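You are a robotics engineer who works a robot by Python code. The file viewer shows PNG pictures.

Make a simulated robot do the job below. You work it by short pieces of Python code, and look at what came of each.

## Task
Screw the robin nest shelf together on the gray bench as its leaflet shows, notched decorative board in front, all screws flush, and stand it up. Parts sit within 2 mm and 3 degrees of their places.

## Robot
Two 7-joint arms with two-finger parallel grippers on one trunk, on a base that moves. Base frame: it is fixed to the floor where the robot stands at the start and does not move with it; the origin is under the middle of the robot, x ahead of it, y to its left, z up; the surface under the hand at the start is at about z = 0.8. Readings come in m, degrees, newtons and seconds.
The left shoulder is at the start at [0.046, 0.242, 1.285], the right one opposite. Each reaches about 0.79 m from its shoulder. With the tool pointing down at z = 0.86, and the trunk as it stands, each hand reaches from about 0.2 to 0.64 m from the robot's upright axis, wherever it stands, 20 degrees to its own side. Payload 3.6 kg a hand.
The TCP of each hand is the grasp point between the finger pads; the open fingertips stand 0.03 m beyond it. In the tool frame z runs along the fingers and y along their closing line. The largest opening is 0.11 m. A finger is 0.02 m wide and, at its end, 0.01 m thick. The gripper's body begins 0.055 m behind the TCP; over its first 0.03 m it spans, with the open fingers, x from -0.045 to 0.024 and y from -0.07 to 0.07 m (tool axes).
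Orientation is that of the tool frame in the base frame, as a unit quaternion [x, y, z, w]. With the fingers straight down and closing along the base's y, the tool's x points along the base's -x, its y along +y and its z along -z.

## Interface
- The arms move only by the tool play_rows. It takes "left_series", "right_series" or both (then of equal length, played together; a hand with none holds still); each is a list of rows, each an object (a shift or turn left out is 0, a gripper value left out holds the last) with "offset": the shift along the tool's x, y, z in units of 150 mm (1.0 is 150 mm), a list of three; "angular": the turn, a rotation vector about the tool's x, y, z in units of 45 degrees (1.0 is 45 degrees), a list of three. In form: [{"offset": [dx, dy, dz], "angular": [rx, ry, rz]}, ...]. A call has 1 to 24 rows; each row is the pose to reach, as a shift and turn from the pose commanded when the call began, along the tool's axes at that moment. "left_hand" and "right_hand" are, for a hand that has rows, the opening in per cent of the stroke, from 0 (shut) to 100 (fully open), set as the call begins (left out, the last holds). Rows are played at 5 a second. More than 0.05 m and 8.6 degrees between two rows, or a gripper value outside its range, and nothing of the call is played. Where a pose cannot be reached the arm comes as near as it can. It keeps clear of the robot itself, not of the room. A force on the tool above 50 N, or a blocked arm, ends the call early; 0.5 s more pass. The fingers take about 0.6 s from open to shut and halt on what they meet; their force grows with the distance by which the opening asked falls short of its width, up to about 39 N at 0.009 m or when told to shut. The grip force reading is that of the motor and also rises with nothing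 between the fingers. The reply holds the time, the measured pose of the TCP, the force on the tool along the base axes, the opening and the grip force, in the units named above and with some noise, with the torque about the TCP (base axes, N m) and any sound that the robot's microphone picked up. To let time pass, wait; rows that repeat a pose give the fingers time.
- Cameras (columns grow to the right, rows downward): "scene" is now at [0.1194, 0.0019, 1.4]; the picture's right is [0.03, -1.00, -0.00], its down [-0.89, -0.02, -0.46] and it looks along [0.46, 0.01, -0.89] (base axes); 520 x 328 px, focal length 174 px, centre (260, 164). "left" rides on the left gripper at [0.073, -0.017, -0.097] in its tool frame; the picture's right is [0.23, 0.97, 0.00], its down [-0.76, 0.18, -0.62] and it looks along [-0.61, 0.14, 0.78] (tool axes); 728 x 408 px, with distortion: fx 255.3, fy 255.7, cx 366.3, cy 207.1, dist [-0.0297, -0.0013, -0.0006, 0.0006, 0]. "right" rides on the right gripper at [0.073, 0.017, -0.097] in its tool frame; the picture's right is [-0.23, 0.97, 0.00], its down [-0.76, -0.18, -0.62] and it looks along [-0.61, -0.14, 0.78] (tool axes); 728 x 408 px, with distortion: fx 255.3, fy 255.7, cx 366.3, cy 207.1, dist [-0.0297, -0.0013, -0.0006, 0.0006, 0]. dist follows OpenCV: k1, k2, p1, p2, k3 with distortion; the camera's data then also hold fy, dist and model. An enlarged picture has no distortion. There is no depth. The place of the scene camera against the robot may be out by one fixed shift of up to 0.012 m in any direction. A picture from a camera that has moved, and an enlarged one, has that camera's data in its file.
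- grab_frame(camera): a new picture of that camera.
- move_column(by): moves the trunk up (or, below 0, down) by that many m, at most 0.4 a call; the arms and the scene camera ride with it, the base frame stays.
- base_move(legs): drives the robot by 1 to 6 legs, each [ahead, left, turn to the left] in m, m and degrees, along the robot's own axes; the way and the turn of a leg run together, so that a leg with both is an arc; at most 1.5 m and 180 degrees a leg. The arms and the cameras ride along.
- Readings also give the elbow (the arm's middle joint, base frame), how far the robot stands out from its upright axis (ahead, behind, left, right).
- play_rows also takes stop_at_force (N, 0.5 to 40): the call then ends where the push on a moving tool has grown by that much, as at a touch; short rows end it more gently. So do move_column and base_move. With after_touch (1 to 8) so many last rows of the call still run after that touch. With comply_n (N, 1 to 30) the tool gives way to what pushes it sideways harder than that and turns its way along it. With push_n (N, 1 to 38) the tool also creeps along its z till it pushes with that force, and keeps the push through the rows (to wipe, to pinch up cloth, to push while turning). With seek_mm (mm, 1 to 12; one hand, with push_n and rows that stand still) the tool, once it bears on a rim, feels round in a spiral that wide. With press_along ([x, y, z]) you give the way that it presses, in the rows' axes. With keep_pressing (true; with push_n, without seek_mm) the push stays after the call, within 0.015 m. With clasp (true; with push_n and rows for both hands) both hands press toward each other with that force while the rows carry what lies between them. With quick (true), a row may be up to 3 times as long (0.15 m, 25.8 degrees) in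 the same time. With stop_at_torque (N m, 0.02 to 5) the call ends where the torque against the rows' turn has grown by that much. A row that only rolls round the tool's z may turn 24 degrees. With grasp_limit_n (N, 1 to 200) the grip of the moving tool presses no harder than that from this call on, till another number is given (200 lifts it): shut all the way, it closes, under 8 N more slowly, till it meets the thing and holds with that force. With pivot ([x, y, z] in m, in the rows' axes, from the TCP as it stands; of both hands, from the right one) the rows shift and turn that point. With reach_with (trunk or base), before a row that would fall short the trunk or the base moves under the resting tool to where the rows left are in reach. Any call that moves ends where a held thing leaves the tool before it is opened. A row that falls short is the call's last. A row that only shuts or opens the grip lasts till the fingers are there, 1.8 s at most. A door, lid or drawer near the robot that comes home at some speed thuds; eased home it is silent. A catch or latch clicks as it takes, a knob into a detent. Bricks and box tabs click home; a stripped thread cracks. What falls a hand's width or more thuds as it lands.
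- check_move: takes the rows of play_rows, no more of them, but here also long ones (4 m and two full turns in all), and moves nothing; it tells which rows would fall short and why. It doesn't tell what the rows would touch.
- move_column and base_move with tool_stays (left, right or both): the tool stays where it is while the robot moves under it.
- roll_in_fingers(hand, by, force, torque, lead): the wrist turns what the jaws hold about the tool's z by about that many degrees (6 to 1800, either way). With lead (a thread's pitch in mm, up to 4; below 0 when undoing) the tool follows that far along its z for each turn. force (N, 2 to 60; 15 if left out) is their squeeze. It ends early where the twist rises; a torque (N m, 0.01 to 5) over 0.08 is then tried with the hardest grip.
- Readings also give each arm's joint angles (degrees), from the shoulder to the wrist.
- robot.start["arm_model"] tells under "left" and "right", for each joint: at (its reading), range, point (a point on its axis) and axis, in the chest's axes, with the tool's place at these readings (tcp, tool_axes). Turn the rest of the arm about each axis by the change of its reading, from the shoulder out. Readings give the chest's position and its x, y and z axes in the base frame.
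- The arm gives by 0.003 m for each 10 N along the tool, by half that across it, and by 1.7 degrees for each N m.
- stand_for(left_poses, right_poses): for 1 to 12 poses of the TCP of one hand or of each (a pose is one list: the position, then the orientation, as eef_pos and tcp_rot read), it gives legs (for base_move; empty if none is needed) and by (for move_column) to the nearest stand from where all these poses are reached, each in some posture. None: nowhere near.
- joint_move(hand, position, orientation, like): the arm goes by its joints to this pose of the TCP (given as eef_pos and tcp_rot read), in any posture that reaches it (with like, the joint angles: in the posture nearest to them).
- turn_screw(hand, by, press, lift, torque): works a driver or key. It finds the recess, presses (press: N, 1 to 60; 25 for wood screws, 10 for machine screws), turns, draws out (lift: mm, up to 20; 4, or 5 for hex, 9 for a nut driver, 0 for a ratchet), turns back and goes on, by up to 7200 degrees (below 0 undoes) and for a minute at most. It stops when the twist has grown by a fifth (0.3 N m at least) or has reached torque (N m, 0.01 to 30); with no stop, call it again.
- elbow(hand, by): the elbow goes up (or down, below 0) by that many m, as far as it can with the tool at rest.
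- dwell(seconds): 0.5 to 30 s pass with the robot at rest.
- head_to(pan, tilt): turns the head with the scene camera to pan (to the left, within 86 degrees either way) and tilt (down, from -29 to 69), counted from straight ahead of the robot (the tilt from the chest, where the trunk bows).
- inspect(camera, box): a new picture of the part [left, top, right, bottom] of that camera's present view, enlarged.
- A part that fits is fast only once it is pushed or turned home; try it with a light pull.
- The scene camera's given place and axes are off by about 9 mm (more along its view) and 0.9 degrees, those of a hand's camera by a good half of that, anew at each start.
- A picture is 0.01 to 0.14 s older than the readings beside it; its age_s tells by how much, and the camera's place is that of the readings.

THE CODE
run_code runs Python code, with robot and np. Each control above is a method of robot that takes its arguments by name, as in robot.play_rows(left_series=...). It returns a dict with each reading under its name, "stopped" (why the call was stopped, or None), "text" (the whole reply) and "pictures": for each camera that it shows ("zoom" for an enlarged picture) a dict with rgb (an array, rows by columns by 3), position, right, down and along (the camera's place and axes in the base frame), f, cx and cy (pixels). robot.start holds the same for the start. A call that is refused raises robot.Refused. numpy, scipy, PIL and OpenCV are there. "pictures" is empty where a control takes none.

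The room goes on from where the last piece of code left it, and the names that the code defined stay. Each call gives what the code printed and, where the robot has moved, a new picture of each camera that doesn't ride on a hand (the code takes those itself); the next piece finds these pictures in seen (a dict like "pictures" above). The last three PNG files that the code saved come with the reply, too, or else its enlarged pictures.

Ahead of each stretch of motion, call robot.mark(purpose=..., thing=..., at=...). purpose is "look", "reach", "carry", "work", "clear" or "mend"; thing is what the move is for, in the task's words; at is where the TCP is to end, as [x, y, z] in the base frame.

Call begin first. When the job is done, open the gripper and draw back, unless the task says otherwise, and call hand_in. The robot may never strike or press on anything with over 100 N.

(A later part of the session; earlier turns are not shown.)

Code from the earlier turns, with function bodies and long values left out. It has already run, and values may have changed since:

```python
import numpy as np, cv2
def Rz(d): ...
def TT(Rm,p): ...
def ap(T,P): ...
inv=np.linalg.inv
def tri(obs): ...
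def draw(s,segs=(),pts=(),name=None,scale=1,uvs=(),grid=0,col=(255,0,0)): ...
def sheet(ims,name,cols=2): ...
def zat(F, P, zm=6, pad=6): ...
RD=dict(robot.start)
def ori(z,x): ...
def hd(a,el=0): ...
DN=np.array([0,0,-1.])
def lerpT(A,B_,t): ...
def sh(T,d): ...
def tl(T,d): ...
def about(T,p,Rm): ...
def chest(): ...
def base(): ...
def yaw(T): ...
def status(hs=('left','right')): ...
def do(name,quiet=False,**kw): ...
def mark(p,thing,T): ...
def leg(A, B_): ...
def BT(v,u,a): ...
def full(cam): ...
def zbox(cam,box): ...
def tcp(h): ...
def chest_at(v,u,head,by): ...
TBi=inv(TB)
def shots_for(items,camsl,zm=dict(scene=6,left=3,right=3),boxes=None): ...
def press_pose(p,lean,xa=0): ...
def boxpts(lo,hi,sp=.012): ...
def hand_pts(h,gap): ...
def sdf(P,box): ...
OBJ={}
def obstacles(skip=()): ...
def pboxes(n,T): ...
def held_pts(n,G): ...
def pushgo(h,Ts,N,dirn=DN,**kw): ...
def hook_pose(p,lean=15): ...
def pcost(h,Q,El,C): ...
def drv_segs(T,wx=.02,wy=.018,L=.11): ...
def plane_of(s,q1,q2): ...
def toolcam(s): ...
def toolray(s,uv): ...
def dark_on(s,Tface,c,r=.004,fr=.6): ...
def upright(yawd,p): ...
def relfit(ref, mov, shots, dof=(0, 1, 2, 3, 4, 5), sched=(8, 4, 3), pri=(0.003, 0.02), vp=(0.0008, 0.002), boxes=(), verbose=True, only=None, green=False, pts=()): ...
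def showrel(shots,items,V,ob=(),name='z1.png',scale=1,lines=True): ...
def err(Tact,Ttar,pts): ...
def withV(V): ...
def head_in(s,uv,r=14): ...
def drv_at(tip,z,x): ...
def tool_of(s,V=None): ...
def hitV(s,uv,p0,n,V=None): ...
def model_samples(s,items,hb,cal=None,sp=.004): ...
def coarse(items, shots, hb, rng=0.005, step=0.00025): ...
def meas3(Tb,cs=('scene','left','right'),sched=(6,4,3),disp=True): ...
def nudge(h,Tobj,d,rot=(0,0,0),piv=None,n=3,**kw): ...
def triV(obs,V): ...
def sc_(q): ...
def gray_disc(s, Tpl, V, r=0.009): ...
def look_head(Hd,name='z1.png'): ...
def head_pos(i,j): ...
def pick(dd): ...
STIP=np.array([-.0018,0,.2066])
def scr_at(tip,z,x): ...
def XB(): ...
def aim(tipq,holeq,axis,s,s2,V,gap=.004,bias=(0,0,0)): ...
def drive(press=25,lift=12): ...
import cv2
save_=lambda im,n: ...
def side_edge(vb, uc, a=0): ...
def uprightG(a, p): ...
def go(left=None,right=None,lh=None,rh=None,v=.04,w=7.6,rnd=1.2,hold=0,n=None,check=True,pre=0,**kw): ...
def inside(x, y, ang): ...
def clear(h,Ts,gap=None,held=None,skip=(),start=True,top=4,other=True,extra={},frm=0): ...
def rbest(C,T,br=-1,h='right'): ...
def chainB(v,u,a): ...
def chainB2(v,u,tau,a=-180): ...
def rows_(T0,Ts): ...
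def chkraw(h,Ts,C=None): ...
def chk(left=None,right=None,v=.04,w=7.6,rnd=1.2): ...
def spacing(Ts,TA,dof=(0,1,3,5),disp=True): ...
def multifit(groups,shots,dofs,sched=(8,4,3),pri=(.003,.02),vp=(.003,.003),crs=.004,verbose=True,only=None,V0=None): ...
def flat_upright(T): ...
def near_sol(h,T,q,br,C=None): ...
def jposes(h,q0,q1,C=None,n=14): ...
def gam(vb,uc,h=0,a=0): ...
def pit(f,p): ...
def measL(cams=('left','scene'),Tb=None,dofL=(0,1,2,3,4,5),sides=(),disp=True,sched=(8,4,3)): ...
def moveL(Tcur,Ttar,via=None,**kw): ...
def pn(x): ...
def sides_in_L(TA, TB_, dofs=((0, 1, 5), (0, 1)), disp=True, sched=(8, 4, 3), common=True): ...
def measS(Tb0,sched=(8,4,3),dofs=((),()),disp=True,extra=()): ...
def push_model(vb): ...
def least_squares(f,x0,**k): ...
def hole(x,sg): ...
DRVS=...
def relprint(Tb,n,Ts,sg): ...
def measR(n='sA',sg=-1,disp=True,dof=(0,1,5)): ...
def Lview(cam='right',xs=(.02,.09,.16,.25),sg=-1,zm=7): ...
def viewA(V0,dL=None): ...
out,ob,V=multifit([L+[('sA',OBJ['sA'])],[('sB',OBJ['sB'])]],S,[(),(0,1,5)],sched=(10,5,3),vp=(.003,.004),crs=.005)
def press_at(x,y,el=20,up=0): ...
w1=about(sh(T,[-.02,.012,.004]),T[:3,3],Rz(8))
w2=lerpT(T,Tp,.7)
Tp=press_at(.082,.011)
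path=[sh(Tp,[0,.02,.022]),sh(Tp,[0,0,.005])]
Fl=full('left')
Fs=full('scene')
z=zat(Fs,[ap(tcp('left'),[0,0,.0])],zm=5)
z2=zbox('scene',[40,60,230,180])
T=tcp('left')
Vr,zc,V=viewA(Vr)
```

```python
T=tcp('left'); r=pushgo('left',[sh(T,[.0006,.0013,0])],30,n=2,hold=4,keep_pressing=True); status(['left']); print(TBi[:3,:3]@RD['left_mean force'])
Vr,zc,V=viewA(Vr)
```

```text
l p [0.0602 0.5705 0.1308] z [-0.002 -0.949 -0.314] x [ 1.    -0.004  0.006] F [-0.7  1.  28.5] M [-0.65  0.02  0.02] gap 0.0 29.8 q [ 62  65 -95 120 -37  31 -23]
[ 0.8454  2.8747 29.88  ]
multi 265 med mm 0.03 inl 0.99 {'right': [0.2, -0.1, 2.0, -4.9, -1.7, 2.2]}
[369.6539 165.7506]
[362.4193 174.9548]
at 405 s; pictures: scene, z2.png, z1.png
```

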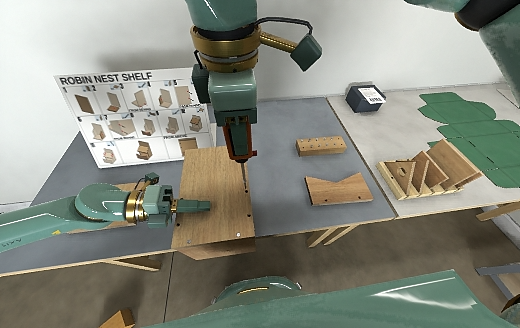

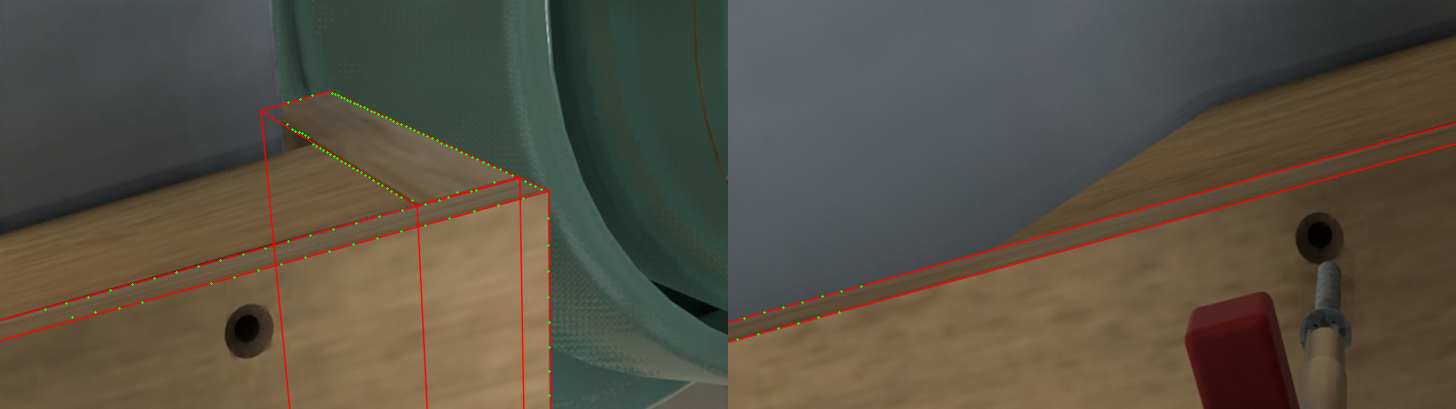

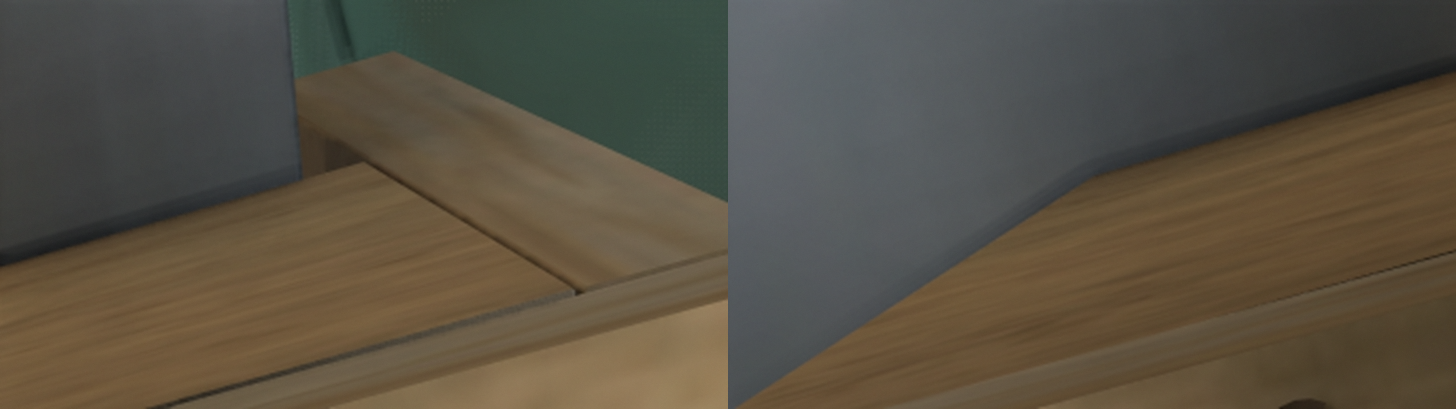

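```python
AV={}
def aimview(Ph,cams=('right','scene','left'),zm={'right':16,'scene':16,'left':10}):
    Pt=ap(tcp('right'),STIP); ims=[]; AV.clear()
    for i,c in enumerate(cams):
        s=zat(full(c),[(Pt+Ph)/2],zm=zm[c]); sc=1.24 if c=='scene' else 1; AV[c]=(s,sc,np.array([728*(i%2),409*(i//2)])); ims.append(draw(s,scale=sc))
        print(c,'pred tip',(s.proj(Pt)*sc+AV[c][2]).round(0),'hole',(s.proj(Ph)*sc+AV[c][2]).round(0))
    if len(ims[0][0])<728: ims[0]=np.pad(ims[0],((0,409-ims[0].shape[0]),(0,728-ims[0].shape[1]),(0,0)))
    sheet(ims,'z1.png')
def aim3(picks,axis=DN,gap=.004):
    px=lambda c,q:(np.array(q,float)-AV[c][2])/AV[c][1]
    Pt,e=tri([(AV[c][0],px(c,p[0])) for c,p in picks.items()]); Ph,e2=tri([(AV[c][0],px(c,p[1])) for c,p in picks.items()])
    print('tip-hole mm',((Pt-Ph)*1e3).round(1),e,e2,'hole',Ph.round(4),'tip in tool',ap(inv(tcp('right')),Pt).round(4)); return Ph-Pt-np.array(axis)*gap
aimview(hole(.115,-1))
```

```text
right pred tip [373. 222.] hole [359. 188.]
scene pred tip [1052.  172.] hole [1046.  233.]
left pred tip [485. 668.] hole [245. 568.]
at 405 s; pictures: z1.png
```

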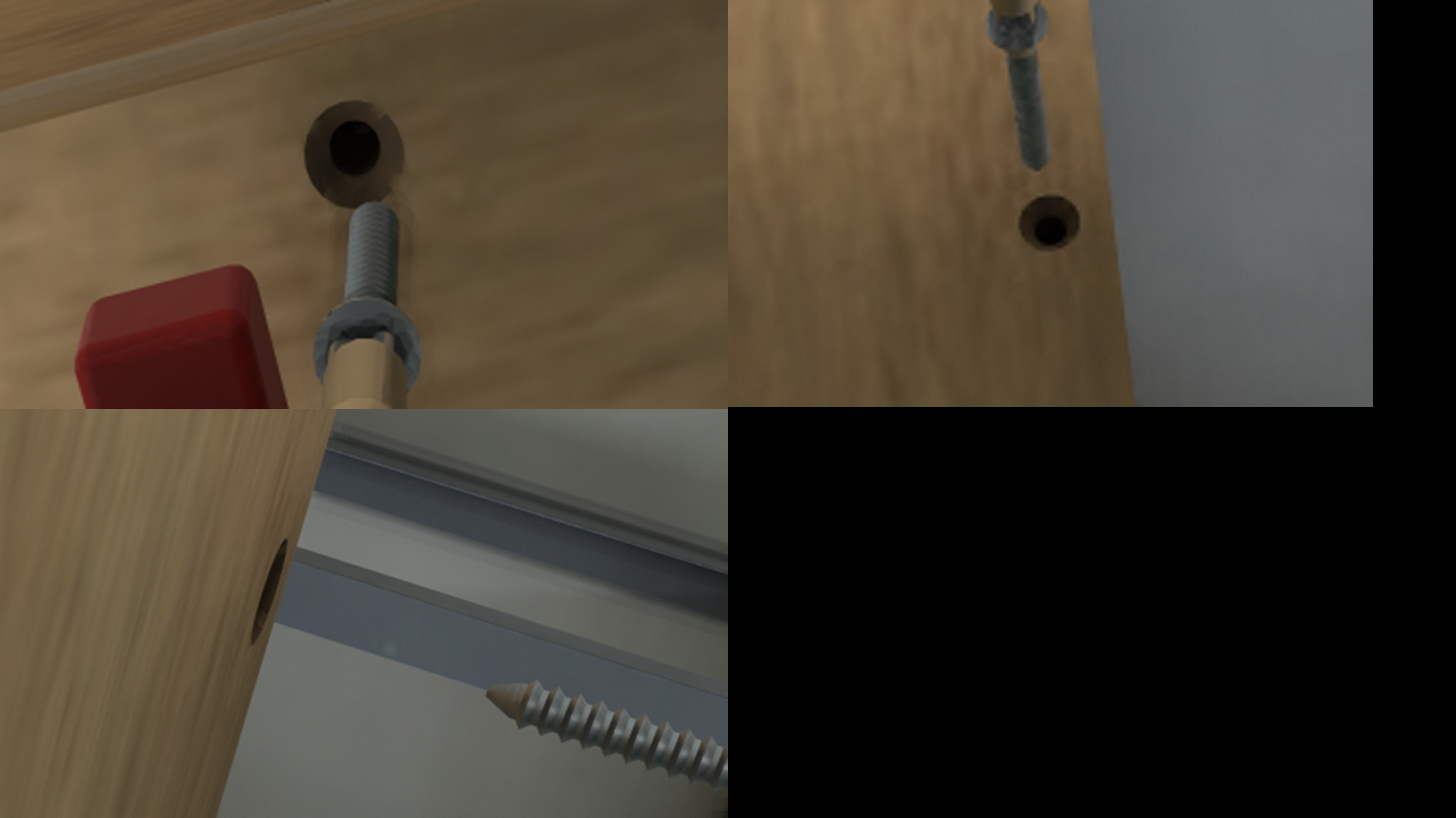

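```python
d=aim3({'right':((374,218),(355,154)),'scene':((1036,170),(1049,223)),'left':((486,693),(270,591))})
go(right=[sh(tcp('right'),d)],v=.008,n=4,check=False); status(['right']); aimview(hole(.115,-1))
```

```text
tip-hole mm [-2.   0.8 19.7] [1.42, 1.27, 1.0] [1.37, 1.37, 0.81] hole [0.0917 0.4485 0.1146] tip in tool [-0.0027  0.0006  0.2058]
r p [0.0946 0.4475 0.3236] z [ 0.001 -0.003 -1.   ] x [-0.003 -1.     0.003] F [ 0.3  0.1 -3.3] M [-0.04  0.01 -0.02] gap 0.0421 39.2 q [ 114   16  -87  110  144 -112   42]
right pred tip [346. 208.] hole [383. 208.]
scene pred tip [1054.  188.] hole [1045.  223.]
left pred tip [397. 607.] hole [329. 626.]
at 407 s; pictures: scene, z1.png
```

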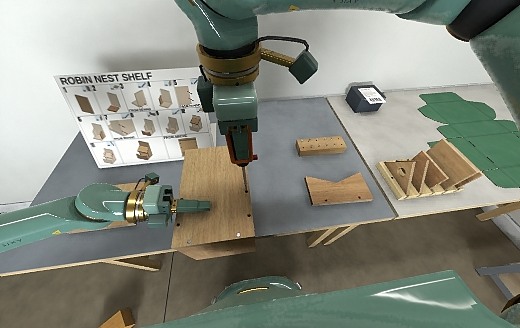

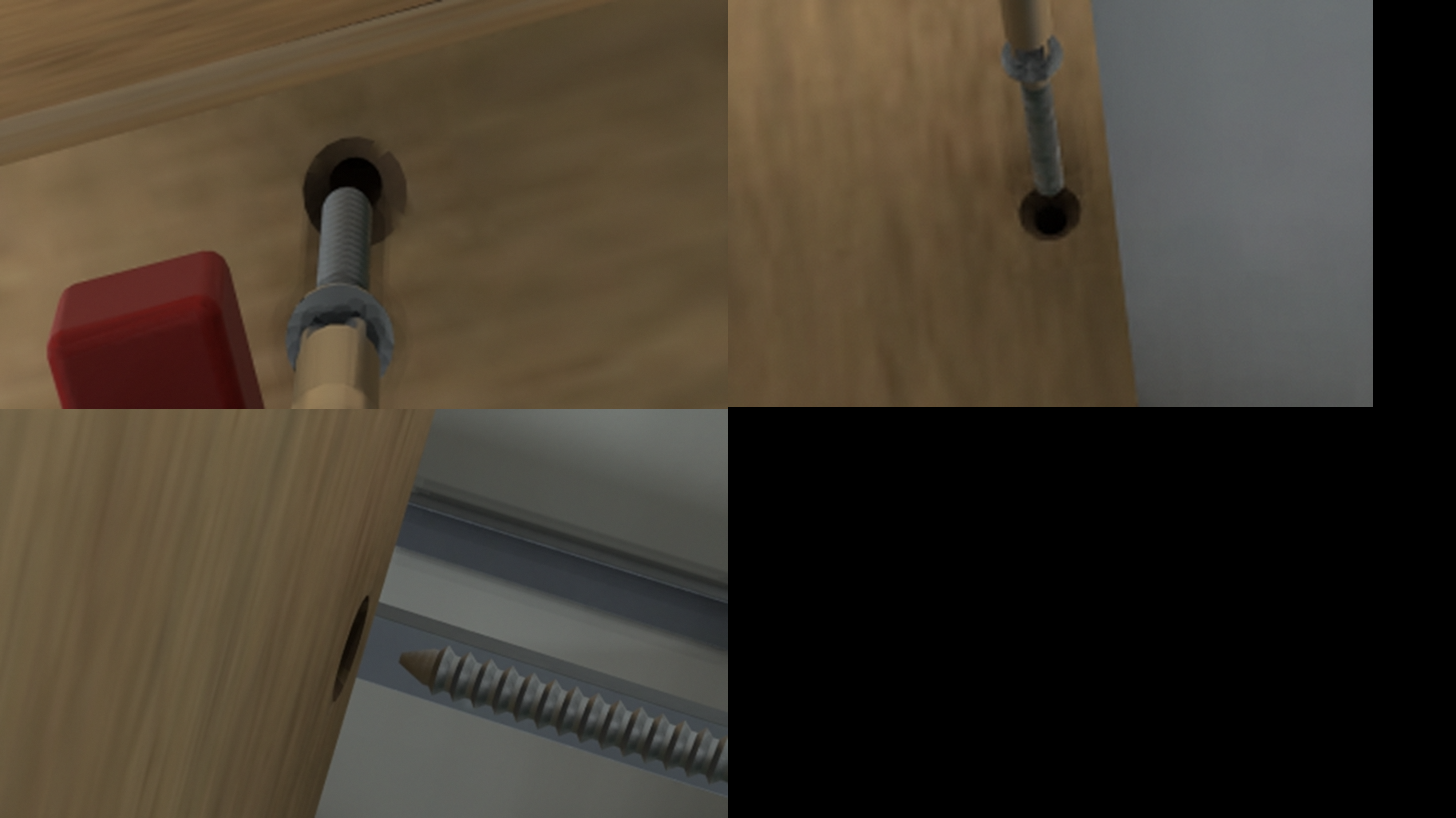

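```python
d=aim3({'right':((348,204),(355,190)),'scene':((1049,198),(1050,213)),'left':((399,659),(351,648))})
r=drive(); print(r['stopped'])
```

```text
tip-hole mm [ 0.3 -0.1  4. ] [1.89, 0.55, 1.63] [1.77, 0.59, 1.59] hole [0.0926 0.449  0.1143] tip in tool [-0.0021  0.002   0.2052]
[turn_screw] t=437.1 STOP: the driver has come to a stand: the screw is home, or wants a harder push turned: 0.0 | stopped: the driver has come to a stand: the screw is home, or wants a harder push
l p [0.0601 0.5702 0.1309] z [-0.002 -0.949 -0.316] x [ 1.    -0.004  0.006] F [-0.3  1.2 30.1] M [-0.59  0.02  0.06] gap 0.0 29.8 q [ 62  65 -95 120 -37  31 -22]
r p [0.0913 0.4477 0.2867] z [-0.    -0.014 -1.   ] x [ 0.016 -1.     0.014] F [-0.5 -0.1 -3.1] M [-0.    0.01 -0.02] gap 0.0421 38.9 q [ 110   15  -90  111  138 -109   40]
moved (tool) [-0.4  3.4 36.9] t 30
the driver has come to a stand: the screw is home, or wants a harder push
at 437 s; pictures: scene, z1.png
```

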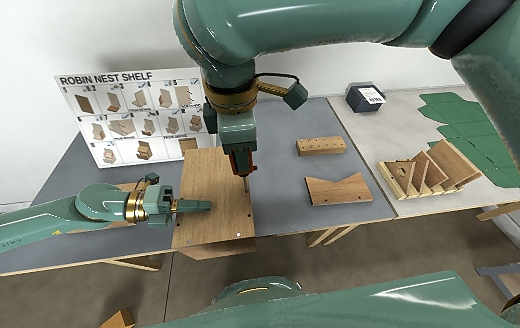

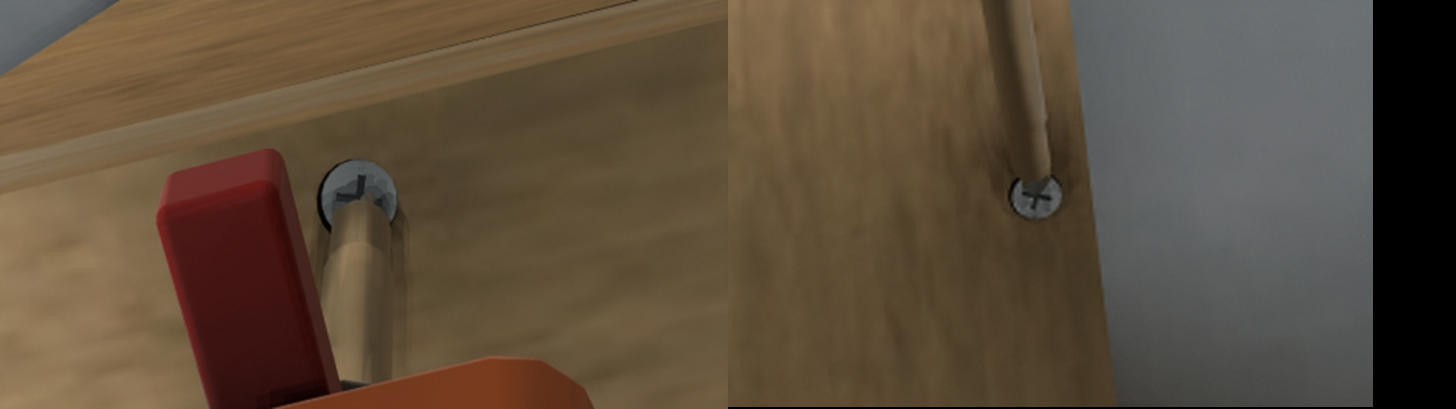

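```python
zl=zat(full('left'),[hole(.115,-1)],zm=12)
Fr=full('right'); za=[zat(Fr,[ap(OBJ['sA'],[x,.04,0])],zm=10) for x in(0,.12)]
def to_block(i,j,up=.035,over=.03):
    Hd=head_pos(i,j)+[.001,-.001,0]; Tp=drv_at(Hd+[0,0,.024],DN,hd(270)); T=tcp('right'); w=tl(T,[0,0,-up]); m=lerpT(w,Tp,.5); m[2,3]=max(w[2,3],Tp[2,3])+.005
    path=[w,m,sh(Tp,[0,0,over]),Tp]
    d=clear('right',path,held={'drv':DRVS['drv'],'bit':DRVS['bit'][:15]},top=3,frm=.12); assert d>.008
    mark('reach','screw',Tp); go(right=path,v=.035); return Hd
Hd=to_block(1,5); dd,q=look_head(Hd,name='z2.png'); sheet([zl.rgb]+[z.rgb for z in za],'z1.png')
```

```text
clear r ['bit-block 34@1.00', 'bit-back 39@0.15', 'bit-sA 55@0.15']
head [0.3153 0.2207 0.0426] q 1.00 tip-head mm [-0.2  1.2 23.8]
at 440 s; pictures: scene, z2.png, z1.png
```

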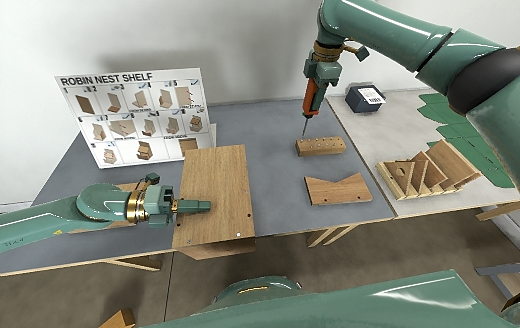

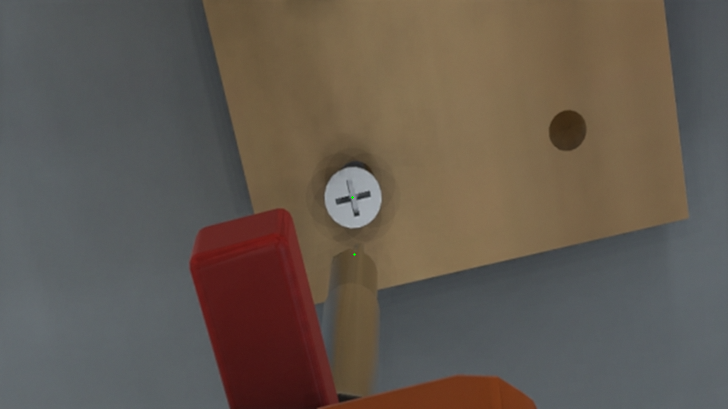

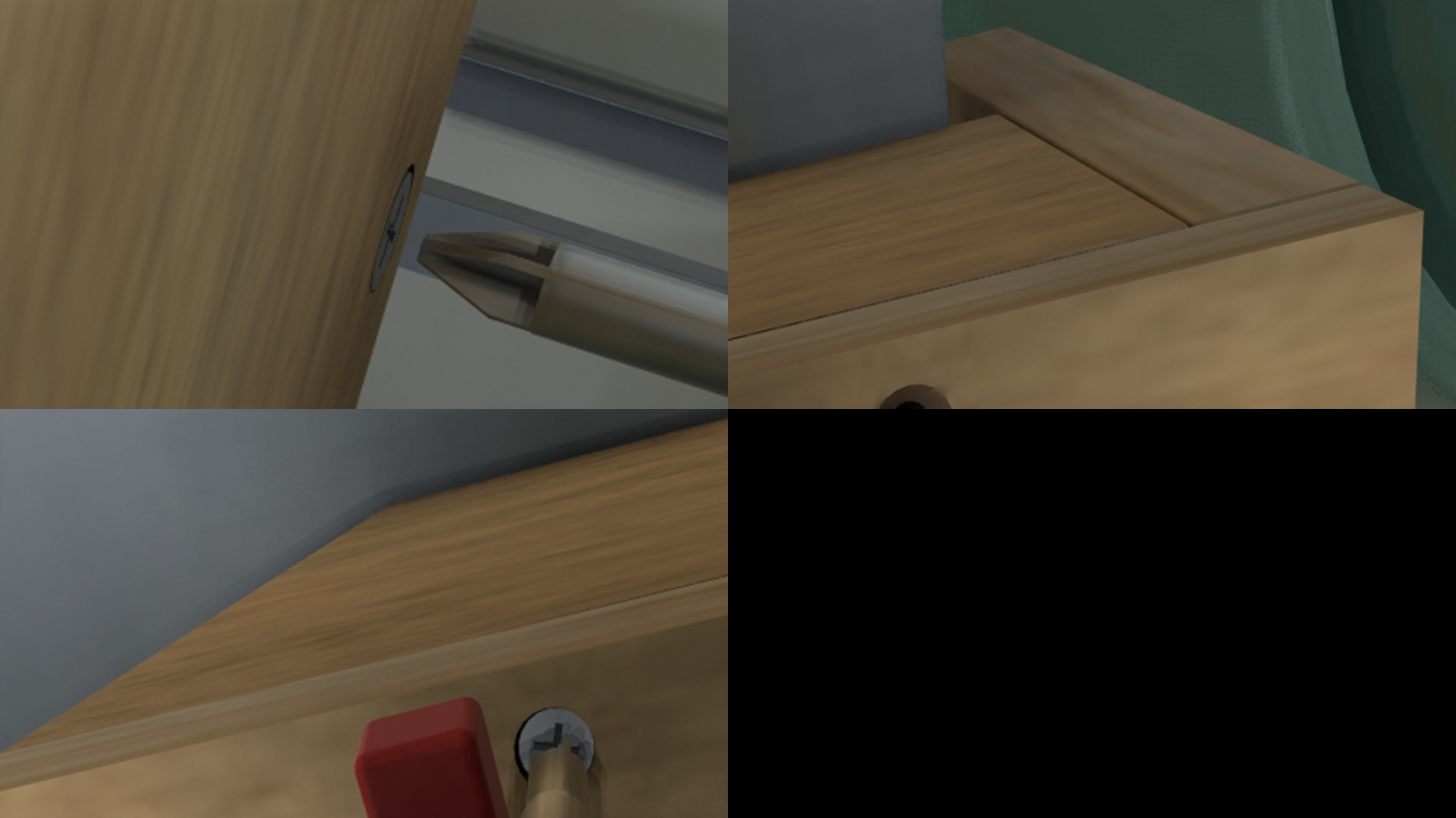

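```python
def to_hole(Ph,z=DN,x=hd(270),gap=.018,via=None):
    T=tcp('right'); Th=scr_at(Ph-np.array(z)*gap,z,x); w=sh(T,[0,0,.035]); m=lerpT(w,Th,.5); m[2,3]=Th[2,3]+.012
    path=[w]+(via or [m])+[tl(Th,[0,0,-.014]),Th]
    d=clear('right',path,held=DRVS,top=3,frm=.12); assert d>.008
    mark('carry','screw',Th); go(right=path,v=.03); status(['right'])
r=pick(dd); zp_=cv2.imread('z1.png'); cv2.imwrite('z2.png',zp_)
assert not r['stopped']
to_hole(hole(.05,-1)+[0,0.0,0]); aimview(hole(.05,-1))
```

```text
[turn_screw] t=479.9   turned: 0.0
moved [-1.   1.6 12. ] roll -66 t 39
r p [0.3162 0.2206 0.2318] z [-0.016 -0.009 -1.   ] x [-0.913 -0.408  0.018] F [-0.7 -0.5 -2.6] M [ 0.01 -0.03  0.03] gap 0.0421 39.2 q [  98   33  -89   70  127 -113   50]
clear r ['bit-back 17@0.97', 'bit-block 32@0.13', 'bit-sA 34@0.97']
r p [0.0273 0.4482 0.3377] z [ 0.002  0.002 -1.   ] x [ 0.002 -1.    -0.002] F [ 0.5  0.3 -3.3] M [0.   0.   0.02] gap 0.0421 38.8 q [ 112   14  -80  120  147 -115   56]
right pred tip [360. 236.] hole [369. 179.]
scene pred tip [1043.  174.] hole [1050.  230.]
left pred tip [458. 645.] hole [269. 582.]
at 484 s; pictures: scene, z2.png, z1.png
```

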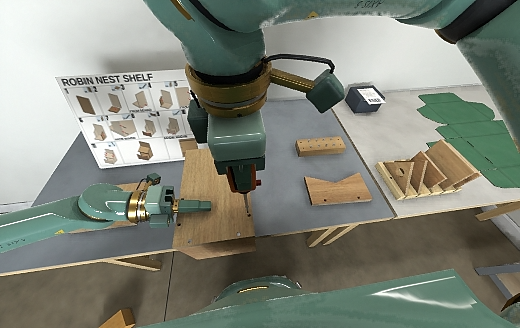

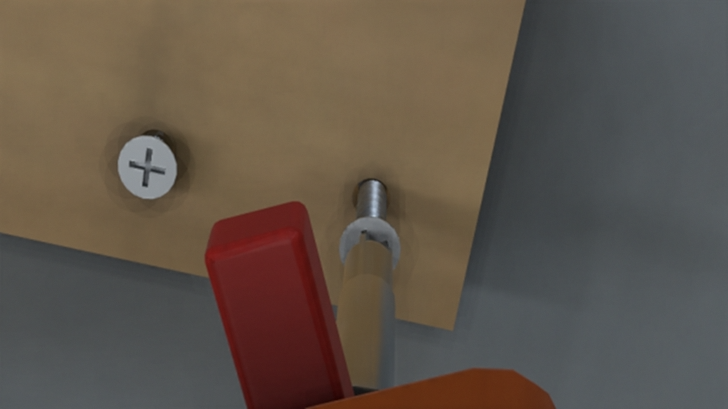

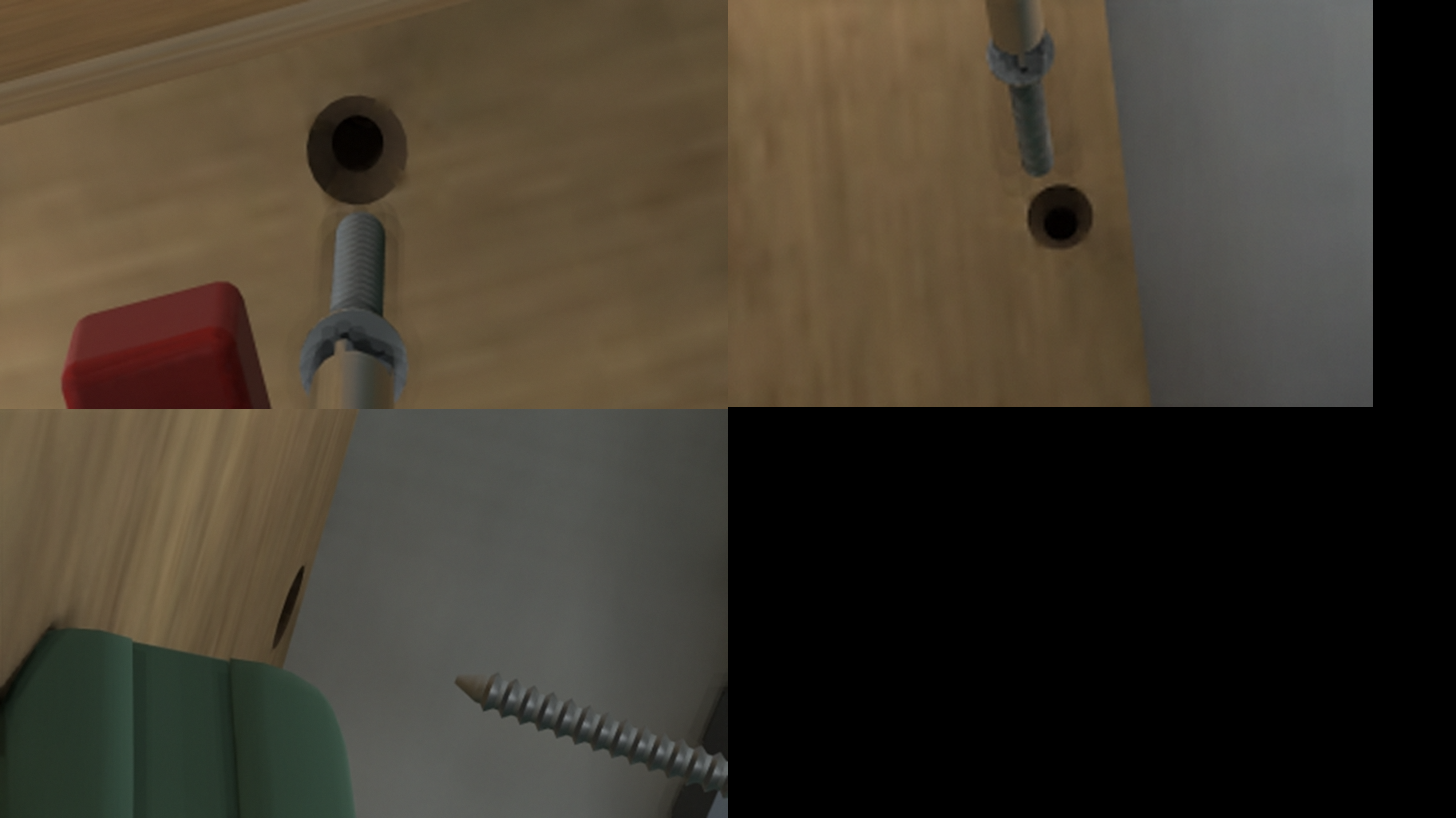

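```python
d=aim3({'right':((361,229),(357,150)),'scene':((1039,172),(1060,216)),'left':((455,681),(289,607))})
go(right=[sh(tcp('right'),d)],v=.008,n=4,check=False); status(['right']); aimview(hole(.05,-1))
```

```text
tip-hole mm [-0.3  2.  17.3] [1.4, 0.99, 2.02] [1.39, 1.08, 1.92] hole [0.0269 0.4488 0.1148] tip in tool [-0.0022  0.0011  0.2055]
r p [0.0279 0.446  0.3236] z [ 0.002  0.001 -1.   ] x [-0.001 -1.    -0.001] F [-0.1  0.6 -2.8] M [-0.02 -0.02  0.03] gap 0.0421 38.9 q [ 110   14  -81  121  145 -114   56]
right pred tip [353. 194.] hole [374. 208.]
scene pred tip [1058.  196.] hole [1041.  220.]
left pred tip [390. 609.] hole [333. 612.]
at 485 s; pictures: scene, z1.png
```

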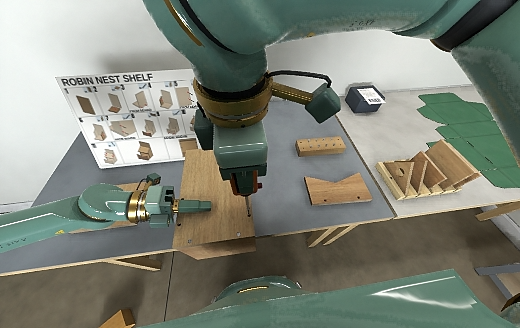

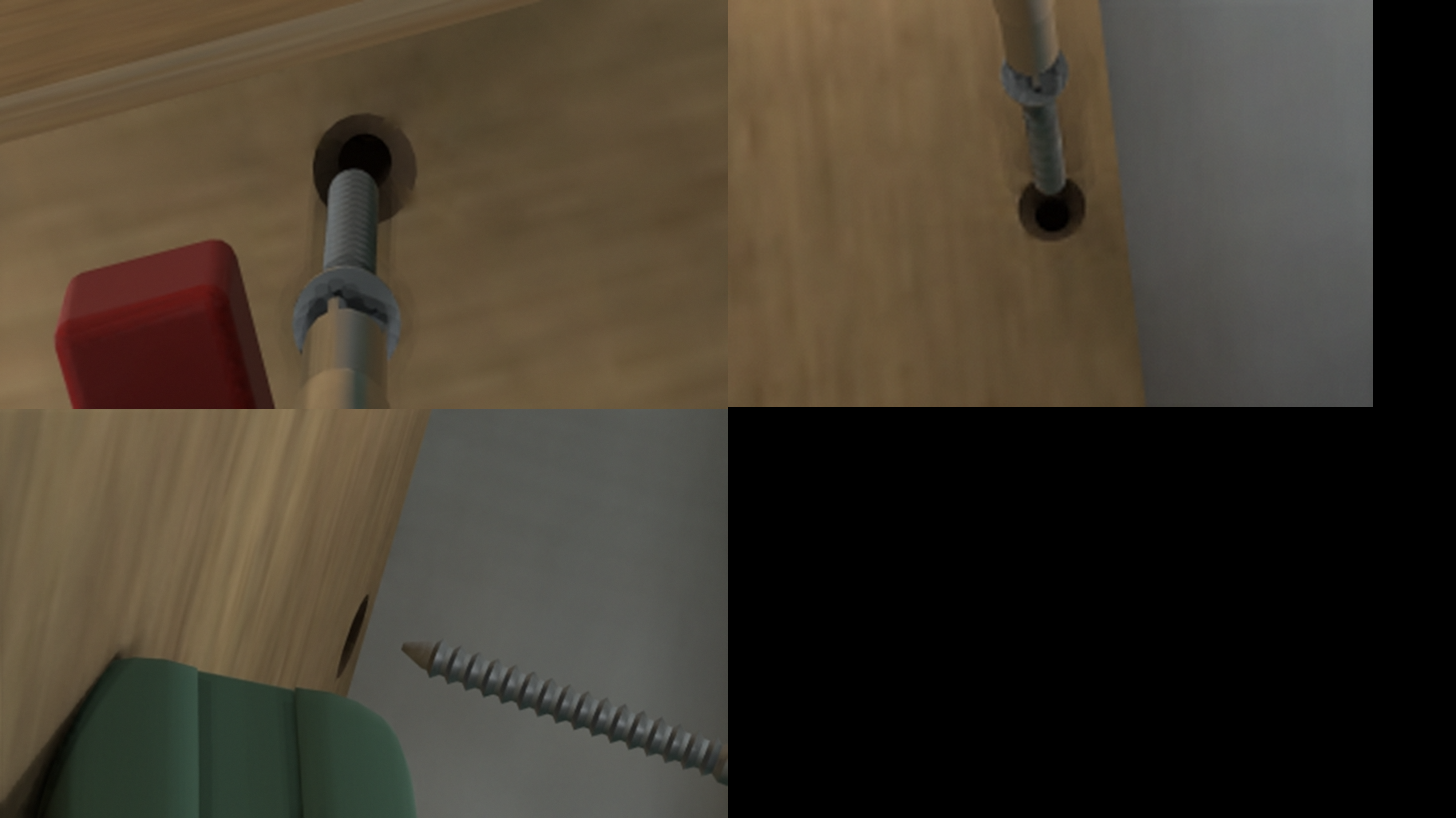

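```python
d=aim3({'right':((354,186),(365,168)),'scene':((1050,190),(1052,208)),'left':((402,647),(353,636))})
r=drive(); zl=zat(full('left'),[hole(.05,-1)],zm=12); Fr=full('right'); za=[zat(Fr,[ap(OBJ['sA'],[x,.04,0])],zm=10) for x in(0,.12)]; sheet([zl.rgb]+[z.rgb for z in za],'z2.png')
```

```text
tip-hole mm [ 0.7 -0.   4.8] [1.61, 1.17, 1.85] [1.57, 1.28, 1.81] hole [0.0266 0.4484 0.1146] tip in tool [-0.0021  0.0011  0.2042]
[turn_screw] t=515.9 STOP: the driver has come to a stand: the screw is home, or wants a harder push turned: 0.0 | stopped: the driver has come to a stand: the screw is home, or wants a harder push
l p [0.0578 0.5682 0.1309] z [-0.007 -0.949 -0.315] x [ 1.    -0.009  0.006] F [-0.7 -0.6 28.1] M [-0.66 -0.01  0.05] gap 0.0 29.8 q [ 62  64 -94 119 -36  32 -24]
r p [0.0268 0.4482 0.2848] z [ 0.003  0.    -1.   ] x [ 0.02 -1.   -0.  ] F [-0.3  0.7 -3.2] M [0.01 0.01 0.04] gap 0.0421 39.1 q [ 106   14  -85  123  137 -111   55]
moved (tool) [-2.1  1.2 38.8] t 31
at 516 s; pictures: scene, z1.png, z2.png
```

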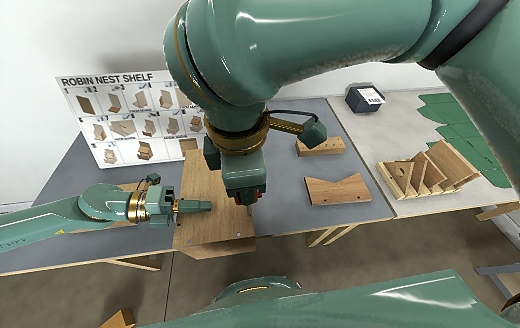

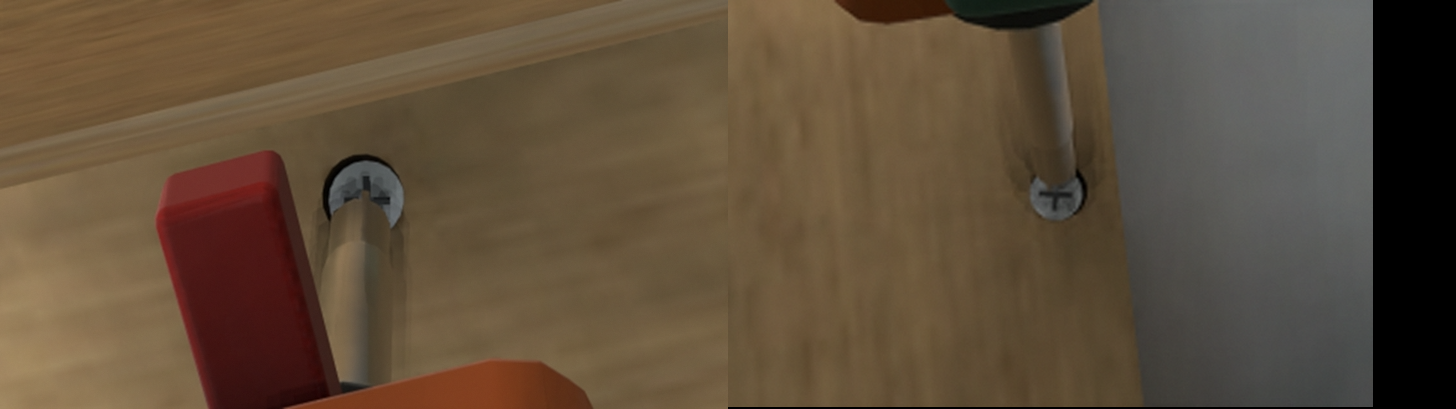

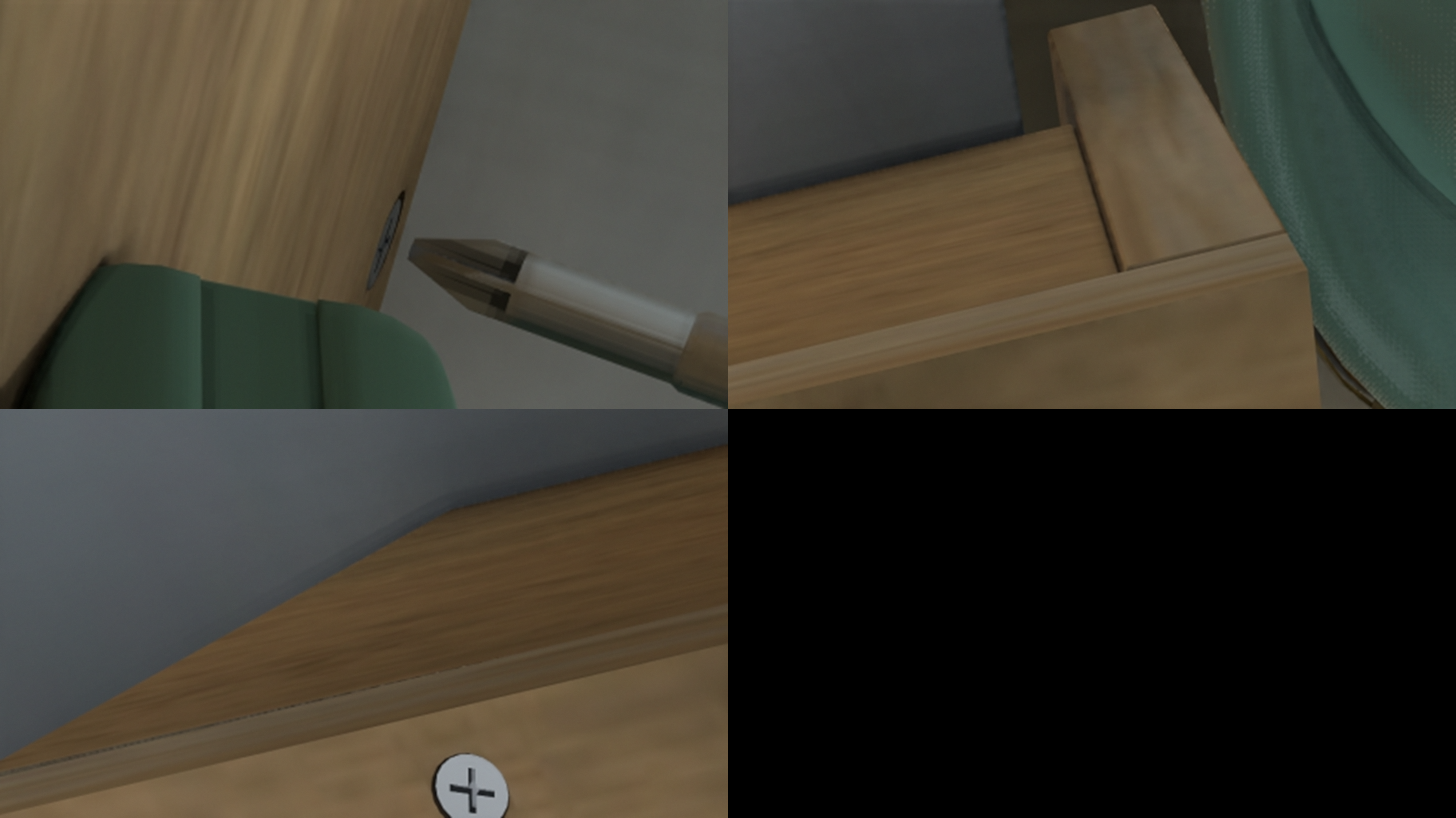

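```python
Hd=to_block(0,4); dd,q=look_head(Hd,name='z2.png')
L=[('back',OBJ['back']),('floor',OBJ['floor'])]
refs=[[('front',sh(OBJ['front'],[.0014,-.0002,0]))],[('block',sh(OBJ['block'],[.0012,-.0012,0]))]]
S=shots_for(L,['scene'],zm={'scene':5})+sum([shots_for(G,['scene']) for G in refs],[])
out,ob,V=multifit([L]+refs,S,[(0,1,5),(),()],sched=(16,8,4,3),crs=0,pri=(.006,.03)); err(out[0][0][1],OBJ['back'],[[0,-.09,0],[0,.09,0],[.28,0,0]])
M=out[0][0][1]@inv(OBJ['back'])
for n in('back','floor','sA','sB'): OBJ[n]=M@OBJ[n]
Fl=full('left'); Tb=OBJ['back']; zb=[zat(Fl,[ap(Tb,p)],zm=6) for p in([.0174,.0925,-.08],[.16,.0925,-.0],[.11,.0925,-.0])]; sheet([z.rgb for z in zb]+[Fl.rgb],'z1.png')
```

```text
clear r ['bit-block 34@0.97', 'bit-back 36@0.13', 'bit-sA 53@0.13']
head [0.2845 0.1895 0.0426] q 1.00 tip-head mm [-1.2 -0.4 24.1]
multi 754 med mm 0.08 inl 0.97 {'scene': [0.1, -0.1, -0.2, -0.6, 0.5, -0.3]}
off mm [[0.6, -1.3, 0.0], [0.2, -1.3, 0.0], [0.4, -0.7, 0.0]] rot deg [0.   0.   0.13]
at 520 s; pictures: scene, z2.png, z1.png
```

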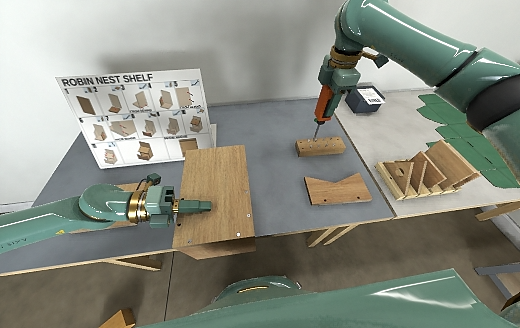

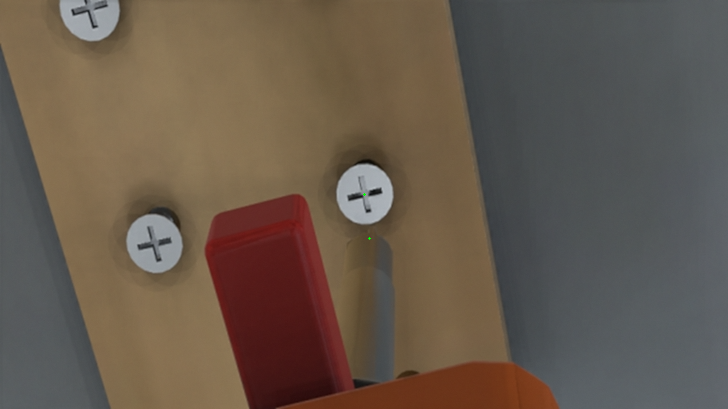

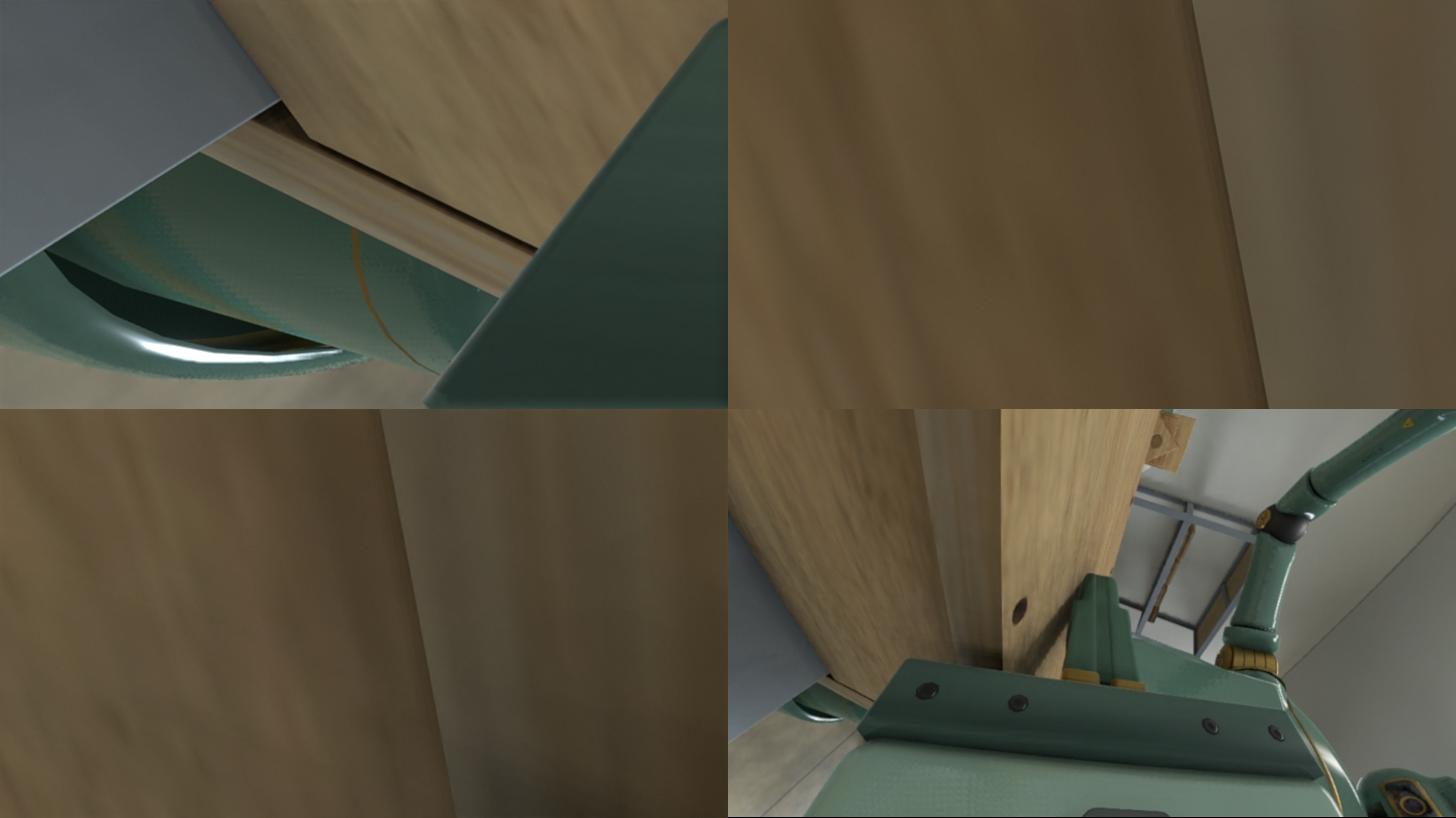

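```python
r=pick(dd); cv2.imwrite('z2.png',cv2.imread('z1.png')); assert not r['stopped']
T=tcp('right'); Tl=tcp('left'); Tr=scr_at([.2,.25,.135],DN,hd(270))
mark('carry','screw',Tr); go(left=[sh(Tl,[0,0,.008]),sh(Tl,[0,0,.022])],right=[sh(T,[0,0,.035]),sh(T,[0,0,.07]),Tr],v=.03); status()
do('base_move',legs=[leg(base(),BT(-.275,.605,0))]); status(); print(base()[:3,3],yaw(base()))
Fl=full('left'); Tb=OBJ['back']; zb=[zat(Fl,[ap(Tb,p)],zm=8) for p in([.0174,.0925,-.07],[.17,.0925,-.0],[.139,.0925,-.08])]; sheet([z.rgb for z in zb]+[Fl.rgb],'z1.png')
```

```text
[turn_screw] t=549.3   turned: 0.0
moved [-0.8  2.9 30.7] roll 0 t 29
r p [0.285  0.191  0.2513] z [-0.004 -0.012 -1.   ] x [ 0.006 -1.     0.012] F [-0.1 -0.  -3.3] M [-0.03 -0.03  0.  ] gap 0.0421 38.9 q [  88   40  -71   81  127 -128   -5]
l p [0.0602 0.571  0.142 ] z [-0.001 -0.939 -0.343] x [ 1.    -0.003  0.003] F [ 0.9 -0.3 -0.1] M [0.01 0.01 0.  ] gap 0.0 30.4 q [ 66  65 -97 121 -39  30 -18]
r p [0.2002 0.2487 0.3404] z [-0.002  0.002 -1.   ] x [-0.004 -1.    -0.002] F [ 0.2  0.5 -2.2] M [-0.02  0.03  0.  ] gap 0.0421 39.0 q [ 106   44  -81  102  147 -130   18]
l p [0.0581 0.7153 0.1425] z [-0.011 -0.939 -0.344] x [ 1.    -0.013  0.004] F [-0.1  0.4 -0.8] M [-0.05  0.    0.  ] gap 0.0 30.3 q [ 66  65 -97 121 -40  30 -17]
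r p [0.1948 0.3921 0.3408] z [-0.001  0.003 -1.   ] x [-0.014 -1.    -0.003] F [-0.7  0.3 -2.9] M [-0.    0.01  0.03] gap 0.0421 39.2 q [ 106   44  -81  102  147 -130   18]
[-0.2782  0.6037 -0.7979] -0.39615366699379007
at 554 s; pictures: scene, z2.png, z1.png
```

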